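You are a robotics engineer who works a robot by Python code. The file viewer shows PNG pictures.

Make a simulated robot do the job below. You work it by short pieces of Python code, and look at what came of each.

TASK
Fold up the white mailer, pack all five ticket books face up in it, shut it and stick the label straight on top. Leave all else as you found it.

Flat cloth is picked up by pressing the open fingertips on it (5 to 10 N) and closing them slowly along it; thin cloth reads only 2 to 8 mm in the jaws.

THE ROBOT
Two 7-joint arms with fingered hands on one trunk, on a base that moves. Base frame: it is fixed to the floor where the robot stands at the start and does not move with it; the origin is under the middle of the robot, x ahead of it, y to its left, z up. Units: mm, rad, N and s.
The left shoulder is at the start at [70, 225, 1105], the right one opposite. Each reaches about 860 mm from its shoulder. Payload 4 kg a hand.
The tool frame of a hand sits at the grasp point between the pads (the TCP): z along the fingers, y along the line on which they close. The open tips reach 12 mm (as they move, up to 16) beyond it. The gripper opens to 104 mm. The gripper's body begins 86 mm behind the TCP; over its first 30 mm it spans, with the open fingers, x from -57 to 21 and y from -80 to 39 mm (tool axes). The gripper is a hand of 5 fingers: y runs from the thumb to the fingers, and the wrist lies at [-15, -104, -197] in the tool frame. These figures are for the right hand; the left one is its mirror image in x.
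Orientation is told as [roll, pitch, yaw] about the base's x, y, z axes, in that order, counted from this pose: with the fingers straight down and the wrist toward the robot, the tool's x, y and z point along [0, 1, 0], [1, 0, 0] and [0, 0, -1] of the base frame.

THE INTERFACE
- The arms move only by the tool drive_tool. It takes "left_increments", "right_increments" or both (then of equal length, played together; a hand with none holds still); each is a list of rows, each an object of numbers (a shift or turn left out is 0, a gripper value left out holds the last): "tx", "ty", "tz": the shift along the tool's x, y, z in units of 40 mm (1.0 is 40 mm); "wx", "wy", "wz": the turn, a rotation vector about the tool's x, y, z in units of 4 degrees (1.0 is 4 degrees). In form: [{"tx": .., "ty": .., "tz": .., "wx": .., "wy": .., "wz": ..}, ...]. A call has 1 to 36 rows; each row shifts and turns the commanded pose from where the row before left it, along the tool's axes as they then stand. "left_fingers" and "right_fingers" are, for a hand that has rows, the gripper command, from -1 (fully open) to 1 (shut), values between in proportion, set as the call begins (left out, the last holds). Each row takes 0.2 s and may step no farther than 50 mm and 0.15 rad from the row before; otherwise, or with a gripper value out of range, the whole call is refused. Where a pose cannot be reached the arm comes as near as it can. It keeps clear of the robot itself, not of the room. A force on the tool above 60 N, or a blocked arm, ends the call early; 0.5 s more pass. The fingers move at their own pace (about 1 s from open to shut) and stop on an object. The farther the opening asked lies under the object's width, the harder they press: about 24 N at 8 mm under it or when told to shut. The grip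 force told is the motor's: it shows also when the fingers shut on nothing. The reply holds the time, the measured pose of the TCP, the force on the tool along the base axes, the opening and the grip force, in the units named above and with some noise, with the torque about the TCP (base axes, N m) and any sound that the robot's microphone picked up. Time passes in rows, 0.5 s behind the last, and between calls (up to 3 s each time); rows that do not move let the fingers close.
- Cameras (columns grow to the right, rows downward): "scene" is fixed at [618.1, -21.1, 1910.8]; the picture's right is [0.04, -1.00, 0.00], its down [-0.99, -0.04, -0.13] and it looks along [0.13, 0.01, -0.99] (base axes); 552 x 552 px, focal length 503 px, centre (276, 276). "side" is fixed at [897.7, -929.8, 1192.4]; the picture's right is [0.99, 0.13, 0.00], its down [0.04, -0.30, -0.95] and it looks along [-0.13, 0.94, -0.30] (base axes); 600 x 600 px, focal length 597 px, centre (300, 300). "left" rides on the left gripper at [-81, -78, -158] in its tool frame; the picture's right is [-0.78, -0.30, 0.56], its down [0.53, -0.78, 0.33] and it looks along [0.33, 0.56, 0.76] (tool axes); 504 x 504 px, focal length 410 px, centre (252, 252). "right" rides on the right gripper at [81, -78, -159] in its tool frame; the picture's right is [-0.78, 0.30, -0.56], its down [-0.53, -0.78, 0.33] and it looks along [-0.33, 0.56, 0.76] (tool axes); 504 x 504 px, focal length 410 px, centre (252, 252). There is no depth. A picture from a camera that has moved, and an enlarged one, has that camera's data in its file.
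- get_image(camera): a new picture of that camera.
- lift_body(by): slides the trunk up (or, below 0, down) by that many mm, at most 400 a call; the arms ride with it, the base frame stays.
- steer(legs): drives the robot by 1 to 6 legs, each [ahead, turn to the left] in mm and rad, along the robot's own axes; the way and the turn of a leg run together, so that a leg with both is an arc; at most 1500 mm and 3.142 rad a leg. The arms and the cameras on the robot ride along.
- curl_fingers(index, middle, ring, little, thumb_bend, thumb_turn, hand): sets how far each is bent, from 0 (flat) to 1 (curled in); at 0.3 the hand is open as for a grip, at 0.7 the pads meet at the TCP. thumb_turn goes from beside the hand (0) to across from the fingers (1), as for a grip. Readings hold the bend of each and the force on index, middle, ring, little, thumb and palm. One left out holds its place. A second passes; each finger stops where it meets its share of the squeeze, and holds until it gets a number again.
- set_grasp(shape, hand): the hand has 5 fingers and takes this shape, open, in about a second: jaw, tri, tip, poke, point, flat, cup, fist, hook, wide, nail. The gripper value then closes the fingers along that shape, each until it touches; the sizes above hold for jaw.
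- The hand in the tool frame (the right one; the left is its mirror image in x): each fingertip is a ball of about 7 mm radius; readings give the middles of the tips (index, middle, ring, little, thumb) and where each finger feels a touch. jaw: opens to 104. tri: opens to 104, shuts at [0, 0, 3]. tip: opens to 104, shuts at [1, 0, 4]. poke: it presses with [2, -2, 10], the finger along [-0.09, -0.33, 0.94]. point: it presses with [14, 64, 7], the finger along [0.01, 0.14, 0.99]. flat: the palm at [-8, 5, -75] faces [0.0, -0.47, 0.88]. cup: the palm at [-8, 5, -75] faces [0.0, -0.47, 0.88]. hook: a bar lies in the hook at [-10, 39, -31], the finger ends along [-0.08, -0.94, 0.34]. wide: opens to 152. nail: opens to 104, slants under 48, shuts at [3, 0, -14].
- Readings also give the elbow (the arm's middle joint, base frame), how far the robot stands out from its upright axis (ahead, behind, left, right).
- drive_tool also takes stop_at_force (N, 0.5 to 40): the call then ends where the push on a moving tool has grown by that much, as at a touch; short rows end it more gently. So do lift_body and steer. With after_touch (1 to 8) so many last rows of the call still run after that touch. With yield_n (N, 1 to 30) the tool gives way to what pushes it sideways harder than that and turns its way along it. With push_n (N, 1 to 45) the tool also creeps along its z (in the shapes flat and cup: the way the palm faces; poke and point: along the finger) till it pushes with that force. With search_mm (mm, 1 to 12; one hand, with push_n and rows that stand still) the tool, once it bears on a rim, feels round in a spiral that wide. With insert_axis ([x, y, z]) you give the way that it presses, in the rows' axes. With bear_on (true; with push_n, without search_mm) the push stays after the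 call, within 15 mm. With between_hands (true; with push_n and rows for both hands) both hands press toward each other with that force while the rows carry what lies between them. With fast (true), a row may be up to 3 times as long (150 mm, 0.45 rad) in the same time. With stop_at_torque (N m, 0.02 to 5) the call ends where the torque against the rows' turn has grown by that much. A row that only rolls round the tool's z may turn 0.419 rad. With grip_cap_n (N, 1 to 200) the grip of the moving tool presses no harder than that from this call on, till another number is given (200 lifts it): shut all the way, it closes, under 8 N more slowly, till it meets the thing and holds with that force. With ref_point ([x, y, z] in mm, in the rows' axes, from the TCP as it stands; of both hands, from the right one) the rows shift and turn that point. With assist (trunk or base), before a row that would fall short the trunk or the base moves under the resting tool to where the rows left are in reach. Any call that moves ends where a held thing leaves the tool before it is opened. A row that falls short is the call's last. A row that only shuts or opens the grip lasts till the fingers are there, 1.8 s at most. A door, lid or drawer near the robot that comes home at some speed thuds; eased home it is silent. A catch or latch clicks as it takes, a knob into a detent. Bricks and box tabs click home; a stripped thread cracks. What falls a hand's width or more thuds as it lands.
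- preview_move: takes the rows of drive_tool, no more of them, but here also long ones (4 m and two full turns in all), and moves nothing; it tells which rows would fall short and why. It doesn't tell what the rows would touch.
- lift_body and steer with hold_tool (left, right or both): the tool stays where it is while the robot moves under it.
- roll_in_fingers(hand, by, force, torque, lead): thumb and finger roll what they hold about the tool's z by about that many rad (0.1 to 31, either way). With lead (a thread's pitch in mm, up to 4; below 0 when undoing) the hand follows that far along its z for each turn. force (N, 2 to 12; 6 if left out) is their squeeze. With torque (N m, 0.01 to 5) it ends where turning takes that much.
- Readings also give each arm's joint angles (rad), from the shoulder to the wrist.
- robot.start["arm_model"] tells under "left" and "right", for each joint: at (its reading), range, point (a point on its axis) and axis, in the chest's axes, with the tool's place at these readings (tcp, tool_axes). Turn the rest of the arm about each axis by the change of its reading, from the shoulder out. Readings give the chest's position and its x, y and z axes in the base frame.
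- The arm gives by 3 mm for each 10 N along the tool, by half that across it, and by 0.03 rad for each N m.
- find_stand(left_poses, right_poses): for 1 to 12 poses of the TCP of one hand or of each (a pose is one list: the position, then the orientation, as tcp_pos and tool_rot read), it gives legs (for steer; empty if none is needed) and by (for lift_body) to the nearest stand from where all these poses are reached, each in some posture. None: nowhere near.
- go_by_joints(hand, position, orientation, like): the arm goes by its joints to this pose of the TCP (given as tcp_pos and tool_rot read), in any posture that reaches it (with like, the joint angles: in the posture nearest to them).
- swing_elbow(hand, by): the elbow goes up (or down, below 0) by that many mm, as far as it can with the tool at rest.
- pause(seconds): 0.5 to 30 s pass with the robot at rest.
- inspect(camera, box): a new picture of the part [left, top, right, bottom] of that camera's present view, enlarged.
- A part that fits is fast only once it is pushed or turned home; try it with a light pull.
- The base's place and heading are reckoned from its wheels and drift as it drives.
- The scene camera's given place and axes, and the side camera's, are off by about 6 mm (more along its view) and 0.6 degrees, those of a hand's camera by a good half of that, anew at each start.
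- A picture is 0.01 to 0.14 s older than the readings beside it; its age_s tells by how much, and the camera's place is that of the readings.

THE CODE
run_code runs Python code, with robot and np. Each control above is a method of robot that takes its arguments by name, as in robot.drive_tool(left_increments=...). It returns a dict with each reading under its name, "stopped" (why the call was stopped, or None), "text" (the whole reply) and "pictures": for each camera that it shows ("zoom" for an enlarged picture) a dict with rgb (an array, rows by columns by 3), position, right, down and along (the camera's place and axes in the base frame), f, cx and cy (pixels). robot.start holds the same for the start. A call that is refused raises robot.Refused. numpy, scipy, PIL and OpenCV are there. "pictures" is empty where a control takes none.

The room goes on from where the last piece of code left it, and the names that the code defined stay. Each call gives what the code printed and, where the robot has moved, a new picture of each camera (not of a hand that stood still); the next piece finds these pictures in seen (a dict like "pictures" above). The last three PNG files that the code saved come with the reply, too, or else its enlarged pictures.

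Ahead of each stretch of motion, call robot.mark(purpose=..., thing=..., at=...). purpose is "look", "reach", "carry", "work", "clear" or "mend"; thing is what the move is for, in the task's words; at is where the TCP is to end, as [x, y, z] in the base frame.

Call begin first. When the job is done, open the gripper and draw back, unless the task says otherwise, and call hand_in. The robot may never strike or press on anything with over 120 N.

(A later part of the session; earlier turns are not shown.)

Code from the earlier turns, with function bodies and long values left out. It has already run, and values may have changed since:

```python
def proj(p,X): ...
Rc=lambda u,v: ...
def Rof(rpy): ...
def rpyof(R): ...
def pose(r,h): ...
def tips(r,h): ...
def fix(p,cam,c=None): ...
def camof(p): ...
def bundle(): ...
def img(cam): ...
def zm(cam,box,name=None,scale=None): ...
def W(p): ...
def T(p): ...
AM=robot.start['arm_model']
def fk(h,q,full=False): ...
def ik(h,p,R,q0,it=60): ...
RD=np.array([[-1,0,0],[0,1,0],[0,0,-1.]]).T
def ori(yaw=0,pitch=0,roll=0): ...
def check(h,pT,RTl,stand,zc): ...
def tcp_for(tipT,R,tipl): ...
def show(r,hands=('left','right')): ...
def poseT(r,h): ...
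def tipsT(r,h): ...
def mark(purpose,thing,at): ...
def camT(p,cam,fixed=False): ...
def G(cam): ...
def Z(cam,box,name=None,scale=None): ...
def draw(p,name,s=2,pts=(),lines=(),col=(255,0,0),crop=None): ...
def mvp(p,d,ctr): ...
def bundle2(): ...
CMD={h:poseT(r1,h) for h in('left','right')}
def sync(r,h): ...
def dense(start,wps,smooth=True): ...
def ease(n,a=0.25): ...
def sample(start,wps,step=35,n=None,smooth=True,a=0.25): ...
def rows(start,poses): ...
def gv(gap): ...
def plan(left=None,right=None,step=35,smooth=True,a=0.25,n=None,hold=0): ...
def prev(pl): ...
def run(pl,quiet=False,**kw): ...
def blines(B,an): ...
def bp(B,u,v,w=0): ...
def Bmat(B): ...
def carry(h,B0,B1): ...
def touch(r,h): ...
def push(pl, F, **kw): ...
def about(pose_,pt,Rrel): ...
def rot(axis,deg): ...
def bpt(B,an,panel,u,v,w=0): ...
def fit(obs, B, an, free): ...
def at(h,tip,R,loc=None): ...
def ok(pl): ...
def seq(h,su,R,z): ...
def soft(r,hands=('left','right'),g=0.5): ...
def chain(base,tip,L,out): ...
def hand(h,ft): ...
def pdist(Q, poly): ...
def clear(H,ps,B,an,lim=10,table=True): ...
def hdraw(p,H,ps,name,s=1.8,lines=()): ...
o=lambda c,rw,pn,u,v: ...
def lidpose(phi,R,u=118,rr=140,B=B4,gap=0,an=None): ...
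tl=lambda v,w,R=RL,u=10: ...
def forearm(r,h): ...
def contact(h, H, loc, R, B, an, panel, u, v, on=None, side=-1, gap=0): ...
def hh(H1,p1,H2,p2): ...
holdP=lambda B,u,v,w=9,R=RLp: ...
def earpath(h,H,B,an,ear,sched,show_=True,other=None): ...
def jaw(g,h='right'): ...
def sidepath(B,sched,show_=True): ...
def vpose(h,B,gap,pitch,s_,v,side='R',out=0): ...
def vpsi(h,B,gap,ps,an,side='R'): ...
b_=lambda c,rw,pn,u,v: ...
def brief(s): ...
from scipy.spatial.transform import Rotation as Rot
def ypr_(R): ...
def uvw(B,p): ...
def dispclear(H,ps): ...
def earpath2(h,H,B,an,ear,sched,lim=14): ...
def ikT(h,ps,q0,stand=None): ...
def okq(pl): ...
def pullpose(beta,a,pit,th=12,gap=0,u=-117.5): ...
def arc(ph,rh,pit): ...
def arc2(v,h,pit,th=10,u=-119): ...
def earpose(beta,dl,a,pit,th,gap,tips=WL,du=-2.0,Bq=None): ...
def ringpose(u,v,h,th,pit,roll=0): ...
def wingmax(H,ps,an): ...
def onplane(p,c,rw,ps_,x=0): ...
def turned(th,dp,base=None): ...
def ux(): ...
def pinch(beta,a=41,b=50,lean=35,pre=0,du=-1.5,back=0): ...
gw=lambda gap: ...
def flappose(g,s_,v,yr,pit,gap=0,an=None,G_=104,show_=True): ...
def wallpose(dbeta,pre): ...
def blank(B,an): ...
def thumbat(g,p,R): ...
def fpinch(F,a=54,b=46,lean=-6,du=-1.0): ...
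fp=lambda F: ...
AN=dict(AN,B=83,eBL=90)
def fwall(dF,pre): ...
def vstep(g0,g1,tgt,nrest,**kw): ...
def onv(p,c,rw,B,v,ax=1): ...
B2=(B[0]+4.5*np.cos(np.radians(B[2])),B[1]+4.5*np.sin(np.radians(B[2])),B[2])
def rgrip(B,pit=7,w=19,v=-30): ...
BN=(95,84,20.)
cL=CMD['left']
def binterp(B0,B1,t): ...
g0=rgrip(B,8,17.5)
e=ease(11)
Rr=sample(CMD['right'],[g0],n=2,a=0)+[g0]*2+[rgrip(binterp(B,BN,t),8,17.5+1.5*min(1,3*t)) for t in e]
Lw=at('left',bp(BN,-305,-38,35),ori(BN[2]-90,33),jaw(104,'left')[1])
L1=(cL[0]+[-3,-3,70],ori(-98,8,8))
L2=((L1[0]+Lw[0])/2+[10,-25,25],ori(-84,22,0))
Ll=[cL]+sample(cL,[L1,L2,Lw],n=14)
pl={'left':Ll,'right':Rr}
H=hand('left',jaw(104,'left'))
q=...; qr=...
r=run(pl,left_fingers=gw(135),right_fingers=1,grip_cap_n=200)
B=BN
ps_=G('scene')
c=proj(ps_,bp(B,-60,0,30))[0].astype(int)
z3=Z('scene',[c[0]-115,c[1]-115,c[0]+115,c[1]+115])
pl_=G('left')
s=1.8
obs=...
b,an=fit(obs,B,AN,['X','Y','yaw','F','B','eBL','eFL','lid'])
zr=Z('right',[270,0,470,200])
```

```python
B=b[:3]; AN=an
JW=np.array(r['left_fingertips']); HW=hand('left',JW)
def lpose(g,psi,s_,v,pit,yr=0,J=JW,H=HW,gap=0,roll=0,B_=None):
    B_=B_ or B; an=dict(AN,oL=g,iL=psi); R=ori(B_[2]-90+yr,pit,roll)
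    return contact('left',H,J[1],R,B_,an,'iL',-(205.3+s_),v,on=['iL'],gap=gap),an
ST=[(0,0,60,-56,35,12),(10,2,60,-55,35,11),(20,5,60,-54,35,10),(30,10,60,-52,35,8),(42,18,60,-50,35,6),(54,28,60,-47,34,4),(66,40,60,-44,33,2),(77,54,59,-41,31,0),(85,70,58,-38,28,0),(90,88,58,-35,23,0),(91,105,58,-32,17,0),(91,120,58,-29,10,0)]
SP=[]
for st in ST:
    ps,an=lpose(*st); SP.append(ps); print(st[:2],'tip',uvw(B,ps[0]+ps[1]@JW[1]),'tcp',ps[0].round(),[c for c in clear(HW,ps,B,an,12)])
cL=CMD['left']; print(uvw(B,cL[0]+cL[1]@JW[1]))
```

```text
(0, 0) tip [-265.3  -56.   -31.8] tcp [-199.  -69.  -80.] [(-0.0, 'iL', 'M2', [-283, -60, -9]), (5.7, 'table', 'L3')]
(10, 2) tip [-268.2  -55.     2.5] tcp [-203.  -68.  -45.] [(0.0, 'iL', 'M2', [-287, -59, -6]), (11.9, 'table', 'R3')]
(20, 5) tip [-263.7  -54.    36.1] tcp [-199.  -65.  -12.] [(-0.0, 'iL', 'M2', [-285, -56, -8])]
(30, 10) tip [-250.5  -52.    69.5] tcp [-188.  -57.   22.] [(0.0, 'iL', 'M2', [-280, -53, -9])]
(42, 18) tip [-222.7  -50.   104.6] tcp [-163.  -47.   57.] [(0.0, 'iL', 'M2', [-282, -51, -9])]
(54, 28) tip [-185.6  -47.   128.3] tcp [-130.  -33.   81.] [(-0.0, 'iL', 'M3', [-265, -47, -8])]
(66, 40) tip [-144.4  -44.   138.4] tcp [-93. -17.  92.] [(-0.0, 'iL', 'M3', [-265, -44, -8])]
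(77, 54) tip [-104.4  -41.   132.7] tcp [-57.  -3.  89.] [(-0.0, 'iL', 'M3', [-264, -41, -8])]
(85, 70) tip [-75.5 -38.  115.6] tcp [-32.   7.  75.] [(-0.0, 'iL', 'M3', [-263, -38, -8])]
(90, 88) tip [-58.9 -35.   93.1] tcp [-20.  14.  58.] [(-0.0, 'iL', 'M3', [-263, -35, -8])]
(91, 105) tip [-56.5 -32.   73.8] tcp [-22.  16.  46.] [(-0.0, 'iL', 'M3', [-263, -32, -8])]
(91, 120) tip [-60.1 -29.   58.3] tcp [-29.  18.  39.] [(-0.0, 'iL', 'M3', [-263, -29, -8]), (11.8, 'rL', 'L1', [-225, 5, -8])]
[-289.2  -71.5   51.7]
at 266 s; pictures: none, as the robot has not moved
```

```python
R0=SP[0][1]; tipat=lambda u,v,w,R:at('left',bp(B,u,v,w),R,JW[1])
wps=[tipat(-301,-64,5,ori(B[2]-80,34)),tipat(-293,-59,-30,R0),tipat(-272,-58,-40,R0),tipat(-264,-57,-27,R0)]+SP[1:5]
cR=CMD['right']
pl=plan(left=wps,right=[(cR[0]+[0,0,-3.5],cR[1])],step=24,a=0.2)
pl['right']=sample(cR,[(cR[0]+[0,0,-3.5],cR[1])],n=3,a=0); pl['right']+=[pl['right'][-1]]*(len(pl['left'])-3)
for ps in pl['left']: print(uvw(B,ps[0]+ps[1]@JW[1]).round(),clear(HW,ps,B,AN,8)[:2])
mark('work','left side wall of the mailer',pl['left'][-1][0])
if ok(pl):
    r=run(pl,stop_at_force=None) if False else run(pl); touch(r,'left')
    an=dict(AN,oL=42,iL=18)
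    pd=G('side'); z=Z('side',[60,120,280,340]); draw(z,'b.png',1.5,lines=blines(B,an)); pl_=G('left'); draw(pl_,'a.png',1.8,lines=blines(B,an))
```

```text
[-294.  -69.   42.] []
[-299.  -66.   23.] []
[-301.  -64.    1.] []
[-296.  -61.  -23.] []
[-281.  -58.  -38.] []
[-264.  -57.  -29.] [(-3.2, 'iL', 'M2', [-281, -61, -6]), (6.5, 'table', 'L3')]
[-267.  -55.   -6.] [(-8.0, 'iL', 'M3', [-271, -56, 0])]
[-267.  -55.   17.] [(7.8, 'iL', 'M3', [-267, -55, 16])]
[-263.  -54.   40.] []
[-254.  -53.   62.] []
[-243.  -51.   82.] []
[-230.  -50.   97.] []
[-223.  -50.  105.] []
13 rows ok
L t=269.5 p[-161.9  -47.9   54.5] ypr[-13.9  62.7 -34.9] F[-0.9 -0.3 -0.4] gap 135.1 ff[0.0, 0.7, 0.1, 0.0, 0.0, 0.0] q[-0.42, 1.01, -0.38, 1.92, 2.4, -0.61, -1.96] elb[-483.9 -336.4  311.6]
R t=269.5 p[216.5  95.3  18.6] ypr[139.6  42.4  -4.5] F[ 4.5 -1.2 11. ] gap 8.9 ff[13.8, 6.0, 1.2, 0.0, 21.9, 0.0] q[0.5, 0.61, -0.65, 1.3, -1.58, 1.5, 1.48] elb[ 425.3 -138.9  250.6]
  > left joints allow a turn about the tool's z of: [4.189, -1.92]
  > right joints allow a turn about the tool's z of: [1.745, -5.411]
   off [ 1.2 -1.3 -2.2] [  4.8 -35.1  26.7]
   off [ 0.8 -0.7 -1.5] [-16.4  30.9  26.7]
  touch [None, [-1.0, 5.9, -48.4], None, None, None] tips [[-6.9, 74.2, -7.3], [10.9, 75.0, -6.0], [27.9, 74.6, -8.8], [42.8, 68.3, -29.2], [-0.6, -75.4, -8.4]]
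at 270 s; pictures: scene, left, side, b.png, a.png
```

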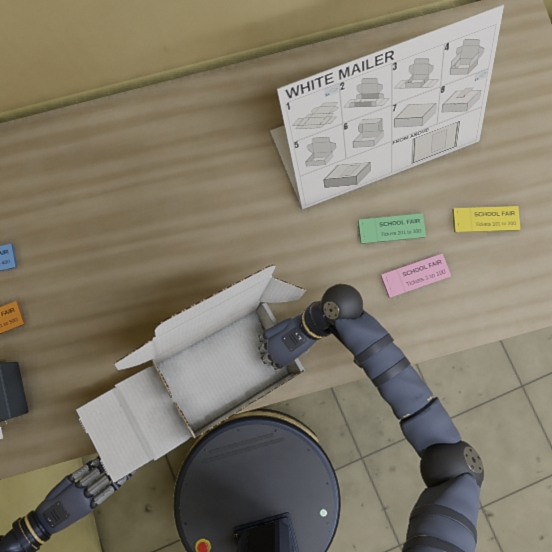

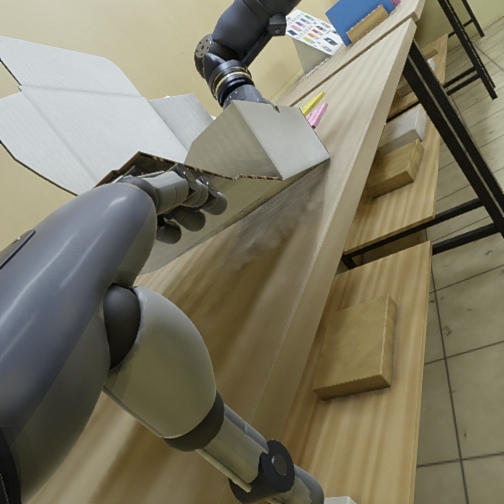

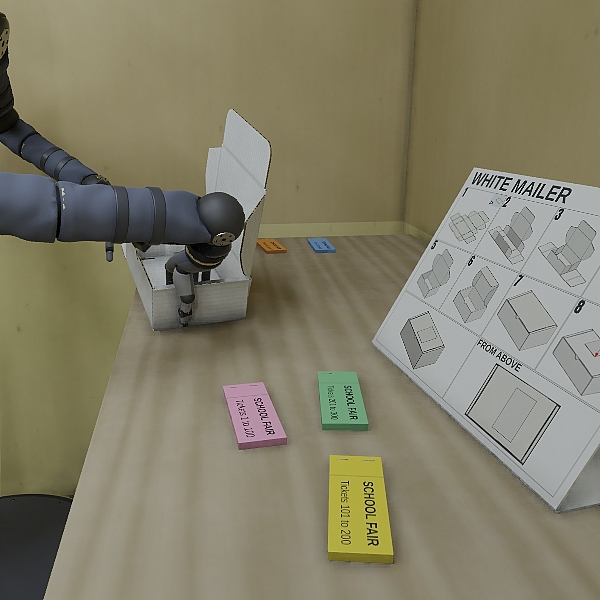

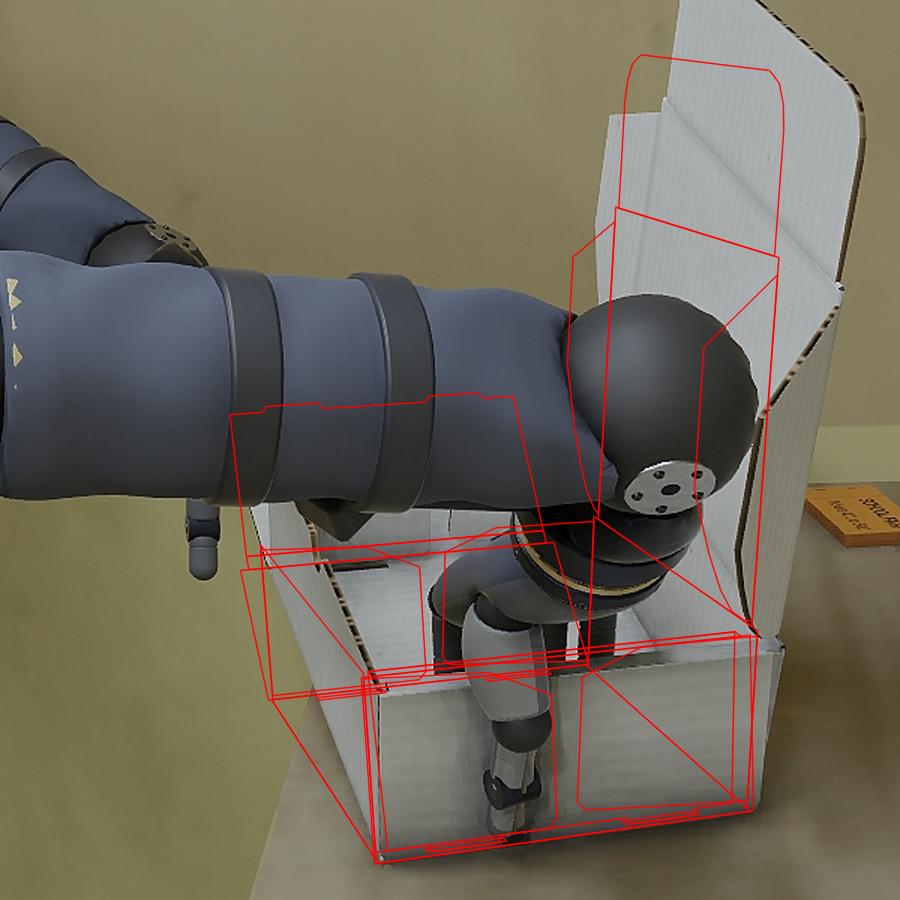

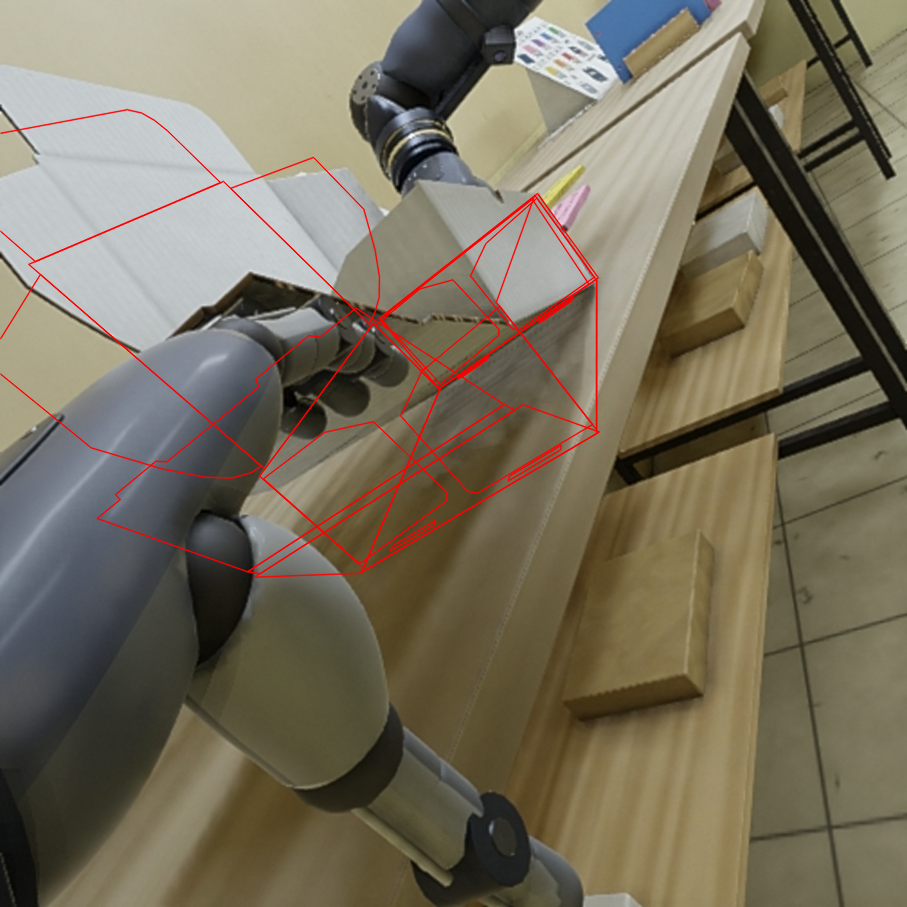

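```python
R0=np.array([[0,1,0],[1,0,0],[0,0,-1.]])
print(RD); show(r); print([uvw(B,t) for t in tipsT(r,'right')]); touch(r,'right'); print(r['right_moment'])
ps_=G('scene'); c=proj(ps_,bp(B,-60,0,30))[0].astype(int); z3=Z('scene',[c[0]-125,c[1]-125,c[0]+125,c[1]+125])
an=dict(AN,lift=-17,piv=122,oL=4,iL=2)
draw(z3,'b.png',1.8,lines=blines(B,an)); pl_=G('left'); draw(pl_,'a.png',1.8,lines=blines(B,an))
```

```text
[[-1.  0.  0.]
 [ 0.  1.  0.]
 [ 0.  0. -1.]]
L t=269.5 p[-161.9  -47.9   54.5] ypr[-68.4  35.1  -0.1] F[-0.9 -0.3 -0.4] gap 135.1 ff[0.0, 0.7, 0.1, 0.0, 0.0, 0.0] q[-0.42, 1.01, -0.38, 1.92, 2.4, -0.61, -1.96] elb[-483.9 -336.4  311.6]
R t=269.5 p[216.5  95.3  18.6] ypr[109.7   8.2   0.5] F[ 4.5 -1.2 11. ] gap 8.9 ff[13.8, 6.0, 1.2, 0.0, 21.9, 0.0] q[0.5, 0.61, -0.65, 1.3, -1.58, 1.5, 1.48] elb[ 425.3 -138.9  250.6]
  > left joints allow a turn about the tool's z of: [4.189, -1.92]
  > right joints allow a turn about the tool's z of: [1.745, -5.411]
[array([114.4, -35.8,  17.8]), array([114.8, -17.8,  17.8]), array([114.5,  -1.8,  19.9]), array([113.1,  12.3,  32.9]), array([133. , -27.7,  14.9])]
  touch [[-0.3, -4.0, 0.6], [-0.2, -3.5, 0.1], [0.9, -4.8, 0.7], None, [0.0, 5.6, -0.6]] tips [[6.4, 10.1, 2.3], [-11.5, 8.3, 1.9], [-27.5, 7.6, -0.4], [-41.6, 9.8, -13.4], [-0.2, -9.3, 2.4]]
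[0.06, 0.09, 0.02]
at 270 s; pictures: b.png, a.png
```

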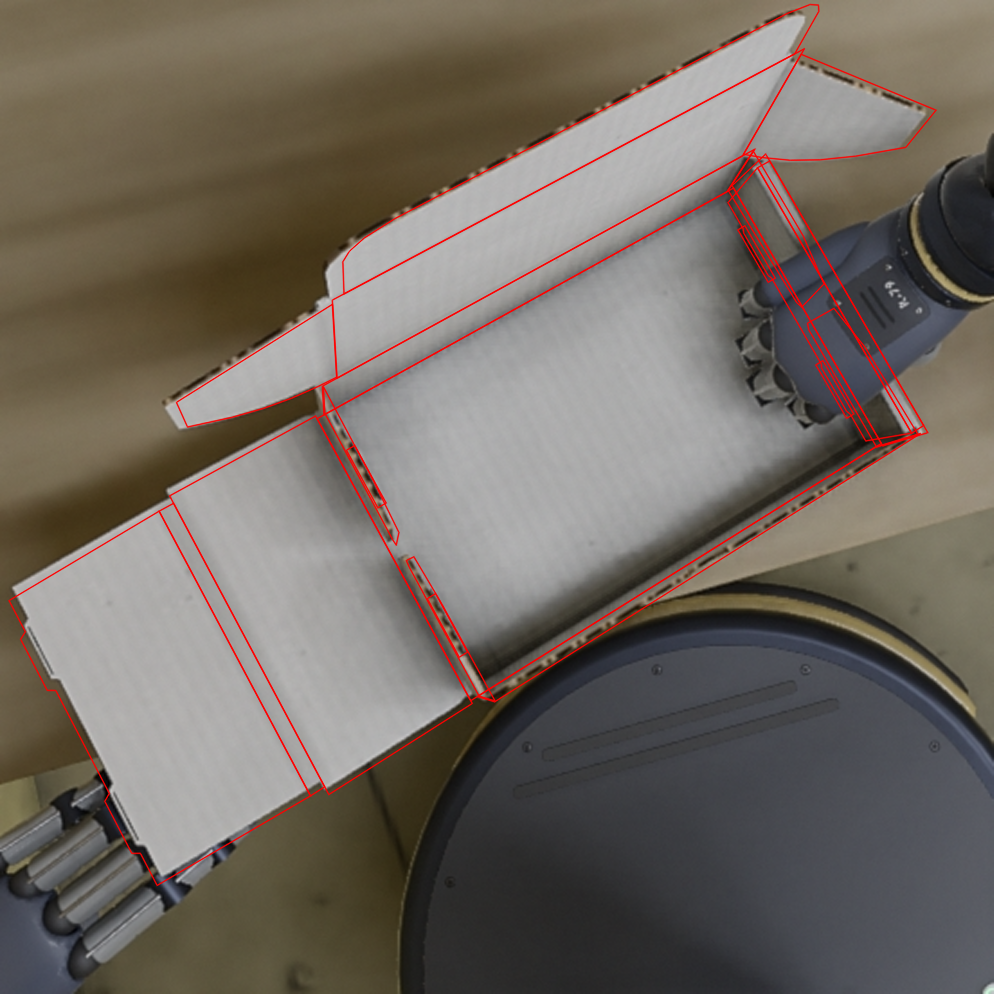

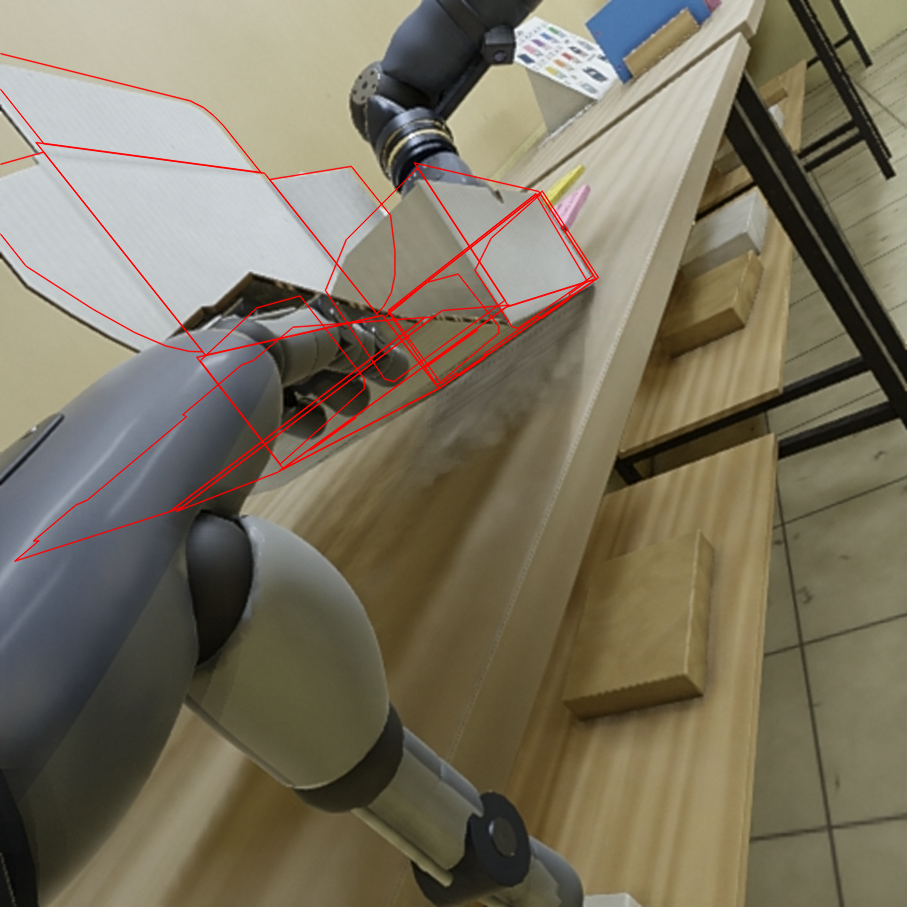

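```python
JR=np.array(r['right_fingertips']); HR=hand('right',JR); cR=CMD['right']; pm=poseT(r,'right')
vax=bp((0,0,B[2]),0,1,0); piv=bp(B,119,-30,17)
for d in(-20,-25,-28,-31,-34):
    ps=about(pm,piv,rot(vax,d)); ps=(ps[0]+[0,0,1.5]-2.5*ux(),ps[1]); print(d,Rot.from_matrix(ps[1]@RD.T).as_euler('ZXY',degrees=True),[uvw(B,ps[0]+ps[1]@t).round() for t in JR[[0,4]]],[c for c in clear(HR,ps,B,AN,6) if c[1][0]!='e'])
t1=about(cR,piv,rot(vax,-32)); t1=(t1[0]+[0,0,1.5]-2.5*ux(),t1[1])
pl=plan(right=[t1],n=7,a=0.2,hold=1); ok(pl)
```

```text
-20 [109.7 -11.7   2.1] [array([112., -36.,  18.]), array([130., -28.,  21.])] [(-5.9, 'iR', 'M3', [265, -18, -2]), (-0.8, 'oR', 'T3', [142, -28, -9])]
-25 [109.8 -16.7   2.5] [array([112., -36.,  17.]), array([130., -28.,  23.])] [(-6.0, 'iR', 'M3', [266, -18, -2]), (-1.1, 'oR', 'T3', [143, -28, -8])]
-28 [109.9 -19.7   2.7] [array([112., -36.,  17.]), array([130., -28.,  23.])] [(-6.0, 'iR', 'M3', [266, -18, -2]), (-1.3, 'oR', 'T3', [143, -28, -8]), (4.1, 'rR', 'T1', [183, -28, -12])]
-31 [110.  -22.7   3. ] [array([112., -36.,  17.]), array([130., -28.,  24.])] [(-6.1, 'iR', 'M3', [266, -18, -2]), (-1.6, 'oR', 'T3', [144, -28, -8]), (1.3, 'rR', 'T1', [184, -28, -5])]
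-34 [110.1 -25.7   3.3] [array([112., -36.,  17.]), array([129., -28.,  25.])] [(-6.2, 'iR', 'M3', [266, -18, -2]), (-1.9, 'oR', 'T3', [145, -28, -8]), (-1.4, 'rR', 'T1', [188, -28, -6])]
8 rows ok
at 270 s; pictures: scene, side
```

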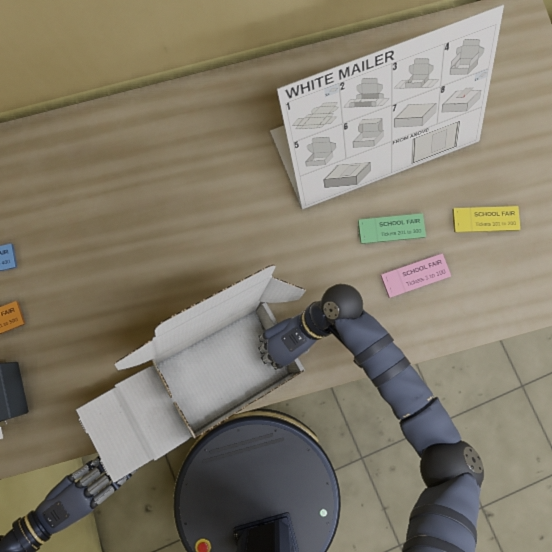

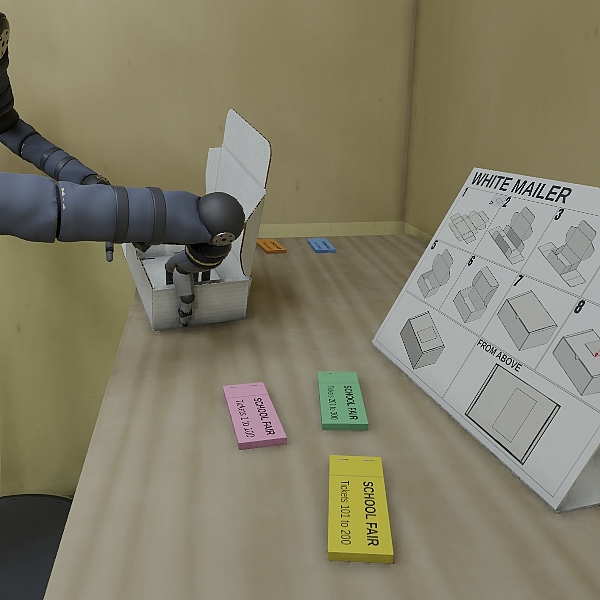

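```python
t1=about(cR,piv,rot(vax,-33)); t1=(t1[0]+[0,0,1.0]-2.5*ux(),t1[1])
pl=plan(right=[t1],n=7,a=0.2,hold=1)
mark('mend','mailer (lay it flat again against the left flap)',t1[0])
r=run(pl,grip_cap_n=14); touch(r,'right'); show(r,['left']); touch(r,'left'); print([uvw(B,t) for t in tipsT(r,'right')],r['right_moment'])
ps_=G('scene'); c=proj(ps_,bp(B,-60,0,30))[0].astype(int); z3=Z('scene',[c[0]-125,c[1]-125,c[0]+125,c[1]+125])
an=dict(AN,oL=42,iL=18)
draw(z3,'b.png',1.8,lines=blines(B,an)); pl_=G('left'); draw(pl_,'a.png',1.8,lines=blines(B,an))
```

```text
R t=271.4 p[209.3  95.2  20.5] ypr[110.3 -21.3   3.2] F[4.  0.8 7.9] gap 11.5 ff[15.6, 7.8, 3.4, 0.0, 26.3, 0.0] q[0.59, 0.6, -0.89, 1.58, -2.06, 1.51, 1.94] elb[ 415.2 -121.3  256.7]
  > right joints allow a turn about the tool's z of: [1.047, -5.585]
   off [-1.6  0.5 -2.7] [-1.4  3.3 -0.2]
  touch [[0.0, -4.0, 2.2], [2.4, -3.3, 4.0], [1.0, -4.6, 1.2], None, [2.2, -13.8, -55.1]] tips [[5.8, 12.9, 3.0], [-11.1, 12.9, 3.6], [-27.6, 10.5, 0.4], [-43.5, 9.7, -13.5], [-1.1, -9.3, 2.3]]
L t=271.4 p[-161.1  -46.7   53.8] ypr[-68.4  35.1  -0.1] F[-0.5 -0.7 -0.7] gap 135.7 ff[0.1, 0.9, 0.1, 0.0, 0.0, 0.0] q[-0.42, 1.01, -0.38, 1.92, 2.4, -0.61, -1.96] elb[-483.9 -336.4  311.6]
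  > right joints allow a turn about the tool's z of: [1.047, -5.585]
  touch [None, [-0.7, 12.7, -16.7], None, None, None] tips [[-6.9, 74.2, -7.3], [11.2, 74.8, -7.2], [27.9, 74.6, -8.8], [42.4, 69.5, -29.2], [-0.6, -75.4, -8.4]]
[array([106.8, -33.8,  13.3]), array([105.9, -16.9,  11.9]), array([105.7,  -0.2,  14.9]), array([100.3,  16. ,  27.3]), array([126.7, -25. ,  21.7])] [1.59, 1.01, -0.05]
at 271 s; pictures: scene, right, side, b.png, a.png
```

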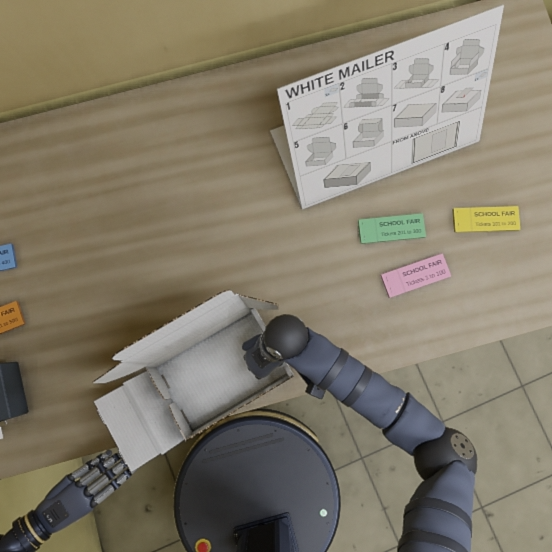

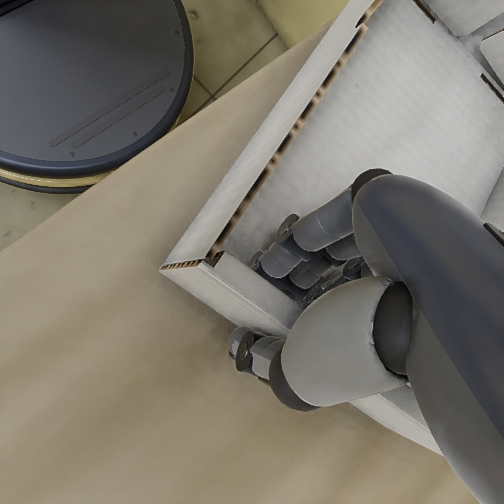

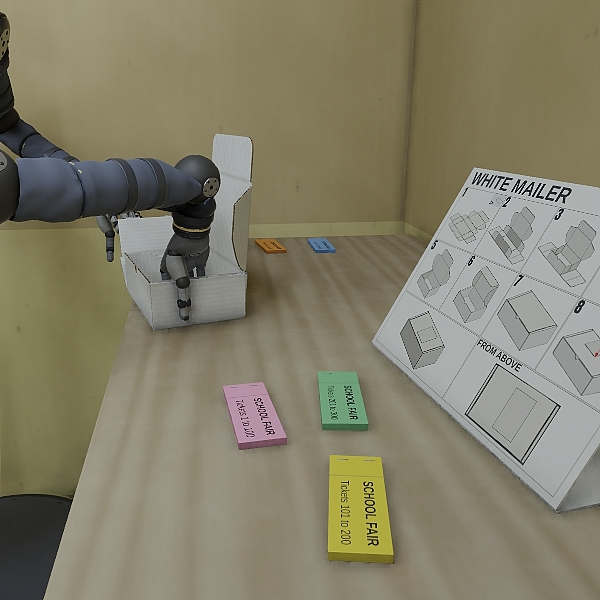

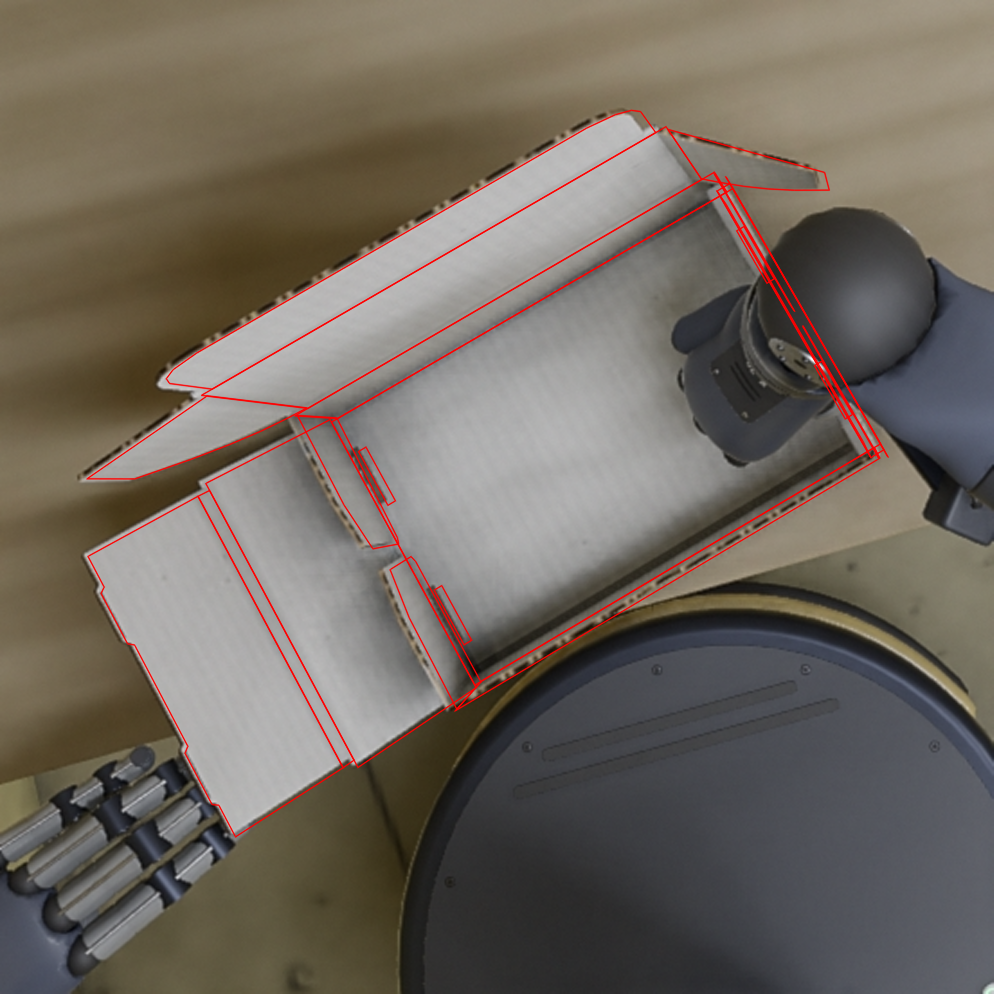

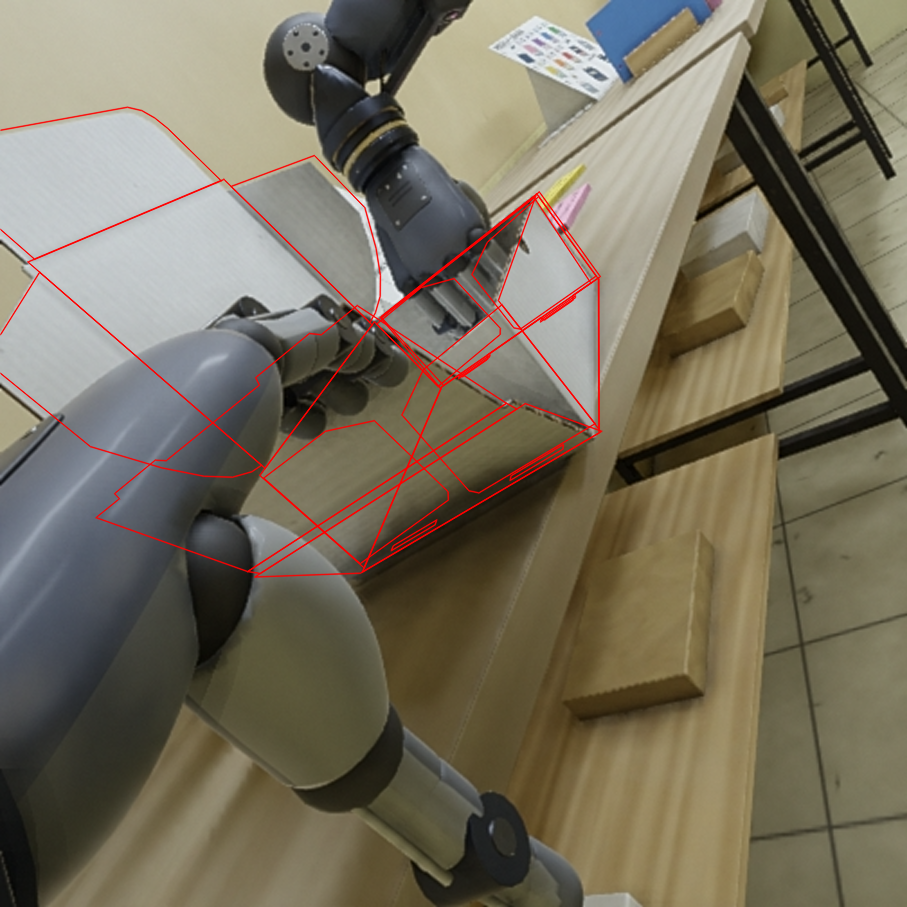

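```python
B=tuple(np.r_[bp(B,-3,0,0)[:2],B[2]])
ST=[(54,28,58,-48,34,4),(66,40,58,-45,33,2),(77,54,58,-42,31,0),(85,70,57,-39,28,0),(89.5,88,57,-36,23,0),(90,105,57,-33,17,0),(90,118,57,-31,11,0)]
SP=[lpose(*st)[0] for st in ST]
pl=plan(left=SP,step=22,a=0.2)
cR=CMD['right']; t1=about(cR,bp(B,119,-30,17),rot(vax,3.0)); t1=(t1[0]+1.0*ux(),t1[1])
pl['right']=sample(cR,[t1],n=2,a=0); pl['right']+=[pl['right'][-1]]*(len(pl['left'])-2)
mark('work','left side wall of the mailer',pl['left'][-1][0])
if ok(pl):
    r=run(pl); touch(r,'left'); print(r['right_moment'])
    an=dict(AN,oL=90,iL=118)
    ps_=G('scene'); c=proj(ps_,bp(B,-40,0,30))[0].astype(int); z3=Z('scene',[c[0]-100,c[1]-100,c[0]+100,c[1]+100])
    draw(z3,'b.png',1.8,lines=blines(B,an)); pl_=G('left'); draw(pl_,'a.png',1.8,lines=blines(B,an))
```

```text
12 rows ok
L t=274.3 p[-31.   15.3  41.4] ypr[-74.7  11.7  -0.1] F[ 1.2 -1.4  1.8] gap 135.4 ff[0.9, 1.9, 0.0, 0.0, 0.0, 0.1] q[0.45, 0.79, -1.14, 1.96, 1.06, -0.63, -0.43] elb[-428.5 -166.5  269.1]
R t=274.3 p[209.5  94.8  20.2] ypr[110.3 -20.    3. ] F[-1.9  0.8  6.3] gap 10.4 ff[13.3, 4.7, 1.9, 0.0, 17.7, 0.1] q[0.58, 0.6, -0.88, 1.57, -2.04, 1.5, 1.92] elb[ 415.7 -123.9  258.5]
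  > left joints allow a turn about the tool's z of: [4.189, -1.92]
  > right joints allow a turn about the tool's z of: [1.047, -4.712]
   off [ 1.2  0.7 -0.3] [ 0.1 -0.7  0.2]
   off [-2.6 -0.3 -2.8] [-0.9  1.7 -0.2]
  touch [[-0.4, -3.6, 4.6], [0.2, -4.0, 5.0], None, None, None] tips [[-5.7, 74.9, -7.4], [11.0, 77.2, -6.6], [27.9, 74.6, -8.8], [42.4, 69.5, -29.2], [-0.6, -75.4, -8.4]]
[0.81, 0.59, 0.0]
at 274 s; pictures: scene, left, side, b.png, a.png
```

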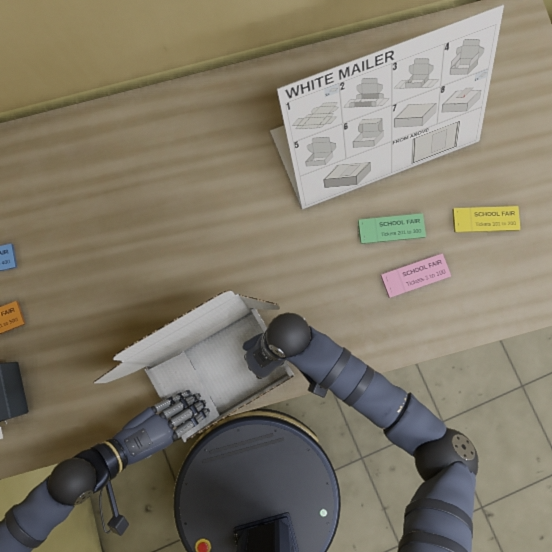

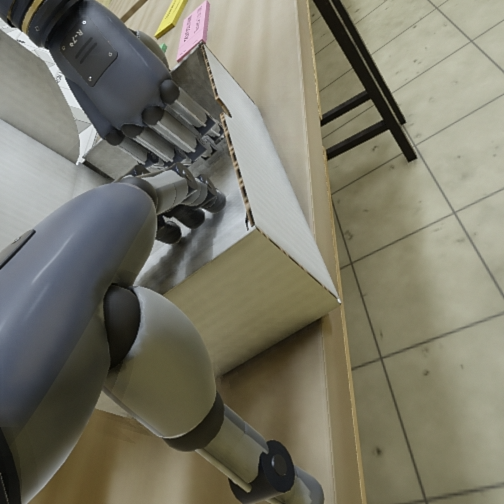

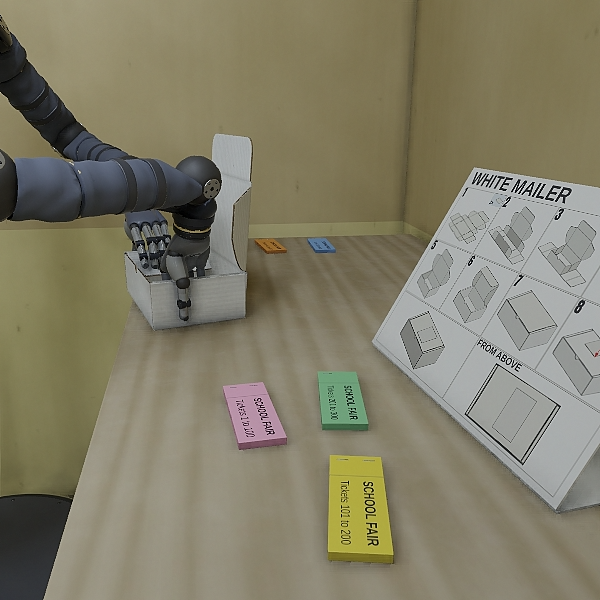

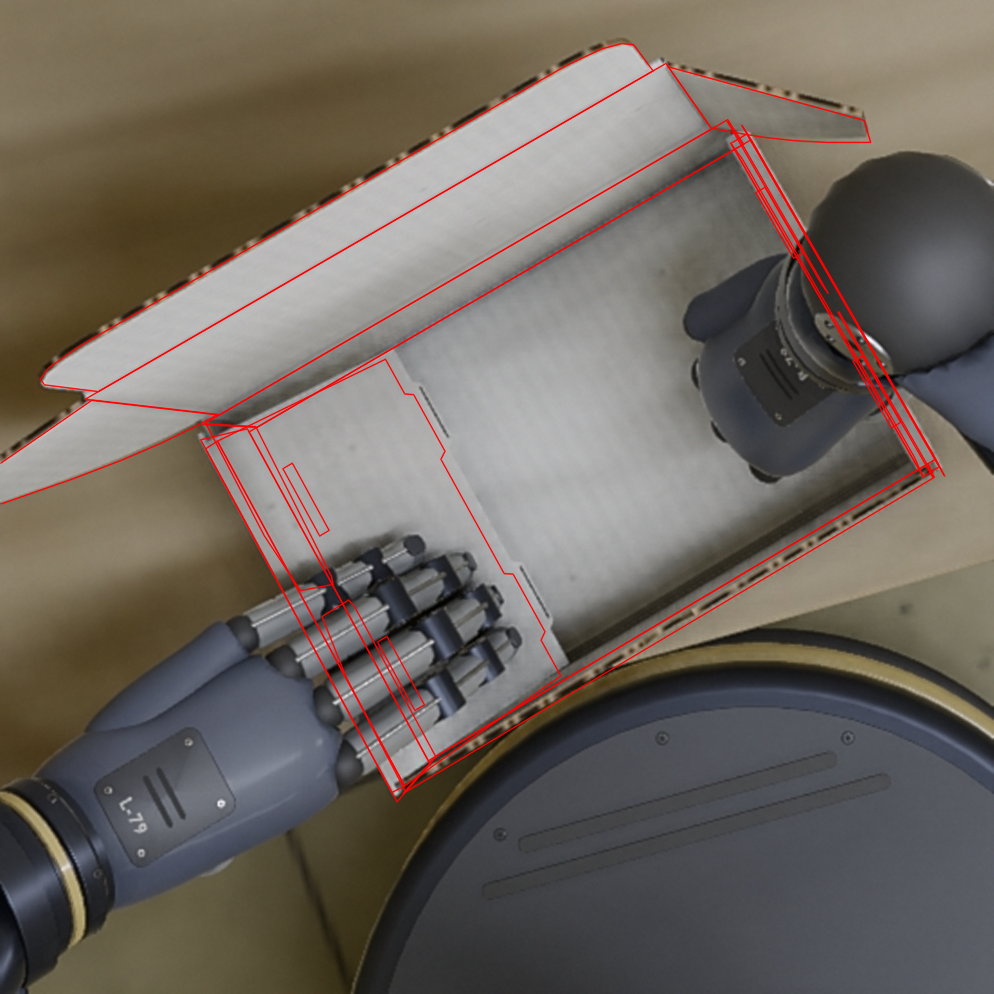

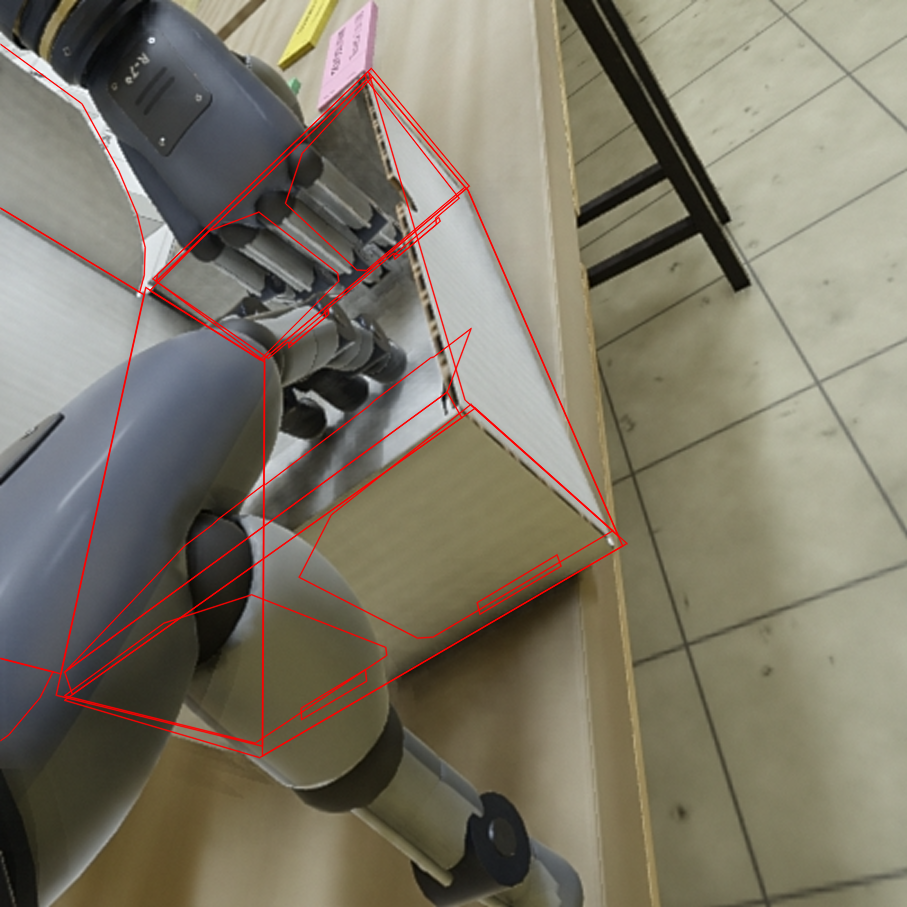

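```python
B=tuple(np.r_[bp(B,0.5,1.5,0)[:2],B[2]])
def JL(g): return jaw(g,'left') if g<=104 else jaw(104,'left')+(JW-jaw(104,'left'))*(g-104)/31
rowsL=[]
for i,(psi,s_,pit,v) in enumerate(zip([125,134,143,151,158],[59,60,61,62,62],[5,-1,-7,-13,-18],[-30,-28,-25,-22,-20])):
    g=135-99*(i+1)/5; J=JL(g); H=hand('left',J); ps,an=lpose(90,psi,s_,v,pit,0,J,H); rowsL.append(ps)
    print(g,uvw(B,ps[0]).round(),uvw(B,ps[0]+ps[1]@J[1]).round(),uvw(B,ps[0]+ps[1]@J[4]).round(),[c for c in clear(H,ps,B,an,8) if c[1][0]!='e'])
print(uvw(B,CMD['left'][0]), hh(H,ps,hand('right',r['right_fingertips']),CMD['right']))
pl={'left':rowsL}; ok(pl)
```

```text
115.2 [-127.  -41.   49.] [-62. -30.  54.] [-192.  -42.   45.] [(0.0, 'iL', 'M3', [-264, -30, -8])]
95.4 [-121.  -39.   50.] [-66. -28.  45.] [-176.  -39.   48.] [(0.0, 'iL', 'M3', [-265, -28, -8])]
75.6 [-116.  -36.   46.] [-72. -25.  36.] [-161.  -36.   49.] [(0.0, 'iL', 'M3', [-266, -25, -8])]
55.8 [-64. -33.  67.] [-31. -22.  55.] [-99. -33.  72.] [(-0.0, 'iL', 'T3', [-219, -33, -9]), (1.0, 'rL', 'T3', [-216, -34, -4])]
36.0 [-69. -31.  51.] [-47. -20.  40.] [-95. -31.  56.] [(0.0, 'iL', 'T2', [-211, -32, -11]), (1.5, 'rL', 'T2', [-217, -32, 4])]
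[-134.3  -43.4   41.7] (63, 'M1', 'M0')
5 rows ok
at 274 s; pictures: scene, side
```

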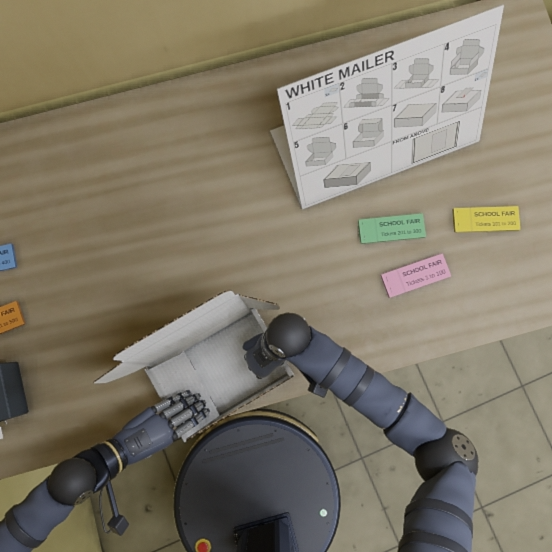

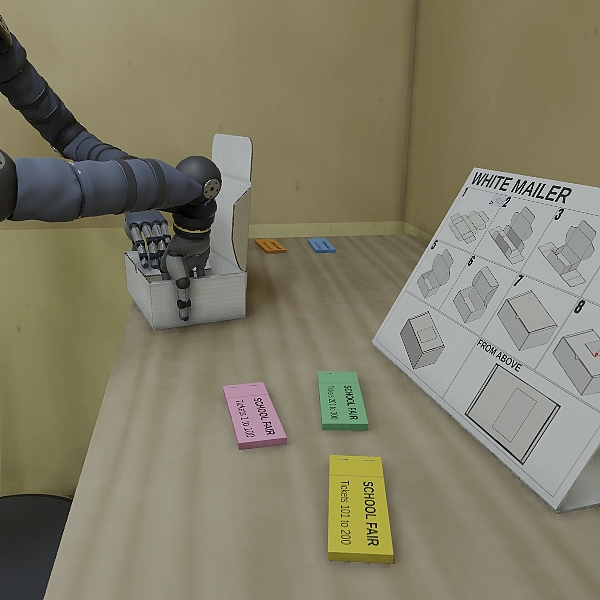

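```python
rowsL=[]
for i,(psi,s_,pit,v) in enumerate(zip([125,134,143,152,160],[58,60,62,65,68],[5,-1,-7,-13,-18],[-30,-28,-25,-22,-20])):
    g=135-100*(i+1)/5; J=JL(g); H=hand('left',J); an=dict(AN,oL=90,iL=psi); ps=at('left',bpt(B,an,'iL',-(205.3+s_),v,-8),ori(B[2]-90,pit),J[1]); rowsL.append(ps)
    print(g,uvw(B,ps[0]).round(),uvw(B,ps[0]+ps[1]@J[1]).round(),uvw(B,ps[0]+ps[1]@J[4]).round(),[c for c in clear(H,ps,B,an,8) if c[1][0]!='e'])
pl={'left':rowsL}
mark('work','left inner wall of the mailer',rowsL[-1][0])
if ok(pl) and uvw(B,ps[0]+ps[1]@J[4])[0]<-129:
    r=run(pl,left_fingers=gw(35)); touch(r,'left'); show(r,['right']); print([uvw(B,t) for t in tipsT(r,'left')])
    zr=Z('right',[330,0,504,174],'a.png',1.6); zl=Z('left',[200,150,380,330],'b.png',1.6)
```

```text
115.0 [-128.  -41.   49.] [-63. -30.  54.] [-193.  -42.   45.] [(0.0, 'iL', 'M3', [-263, -30, -8])]
95.0 [-121.  -39.   50.] [-66. -28.  45.] [-176.  -39.   48.] [(0.0, 'iL', 'M3', [-265, -28, -8])]
75.0 [-115.  -36.   45.] [-71. -25.  35.] [-160.  -36.   48.] [(0.0, 'iL', 'M3', [-267, -25, -8])]
55.0 [-109.  -33.   37.] [-77. -22.  26.] [-145.  -33.   43.] [(0.0, 'iL', 'M3', [-270, -22, -8])]
35.0 [-105.  -31.   29.] [-84. -20.  18.] [-131.  -31.   34.] [(-0.6, 'oL', 'T3', [-154, -31, -9]), (-0.0, 'iL', 'M3', [-273, -20, -8]), (4.6, 'rL', 'T2', [-182, -34, -3])]
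5 rows ok
L t=275.9 p[-7.1 36.  28.7] ypr[-74.6 -17.5   0.1] F[0.2 0.  3.7] gap 120.6 ff[0.0, 0.1, 0.1, 1.6, 1.4, 0.1] q[0.68, 0.44, -1.25, 1.79, 0.81, -1.27, -0.11] elb[-331.1  -86.1  253.5]
  > left joints allow a turn about the tool's z of: [2.967, -1.92]
   off [ 0.4  1.9 -0.5] [ 0.2 -0.4  0.3]
  touch [None, None, None, [0.2, -2.5, 4.9], [-3.2, 24.3, -46.2]] tips [[-6.0, 76.4, -8.9], [11.2, 74.0, -5.2], [28.0, 72.8, -7.5], [42.2, 43.5, -13.5], [-0.1, -54.2, 3.7]]
R t=275.9 p[209.3  95.1  20.2] ypr[110.2 -20.    2.9] F[-0.1  1.2  6.8] gap 10.9 ff[12.8, 4.6, 1.7, 0.0, 19.1, 0.0] q[0.58, 0.6, -0.88, 1.57, -2.04, 1.5, 1.92] elb[ 420.6 -124.1  256.8]
  > left joints allow a turn about the tool's z of: [2.967, -1.92]
[array([-29. , -34.7,  14.2]), array([-32.5, -17.6,  11.4]), array([-33. ,  -0.8,  14. ]), array([-59.2,  13.3,  28.5]), array([-157.3,  -29.7,   41.5])]
at 276 s; pictures: scene, left, side, a.png, b.png
```

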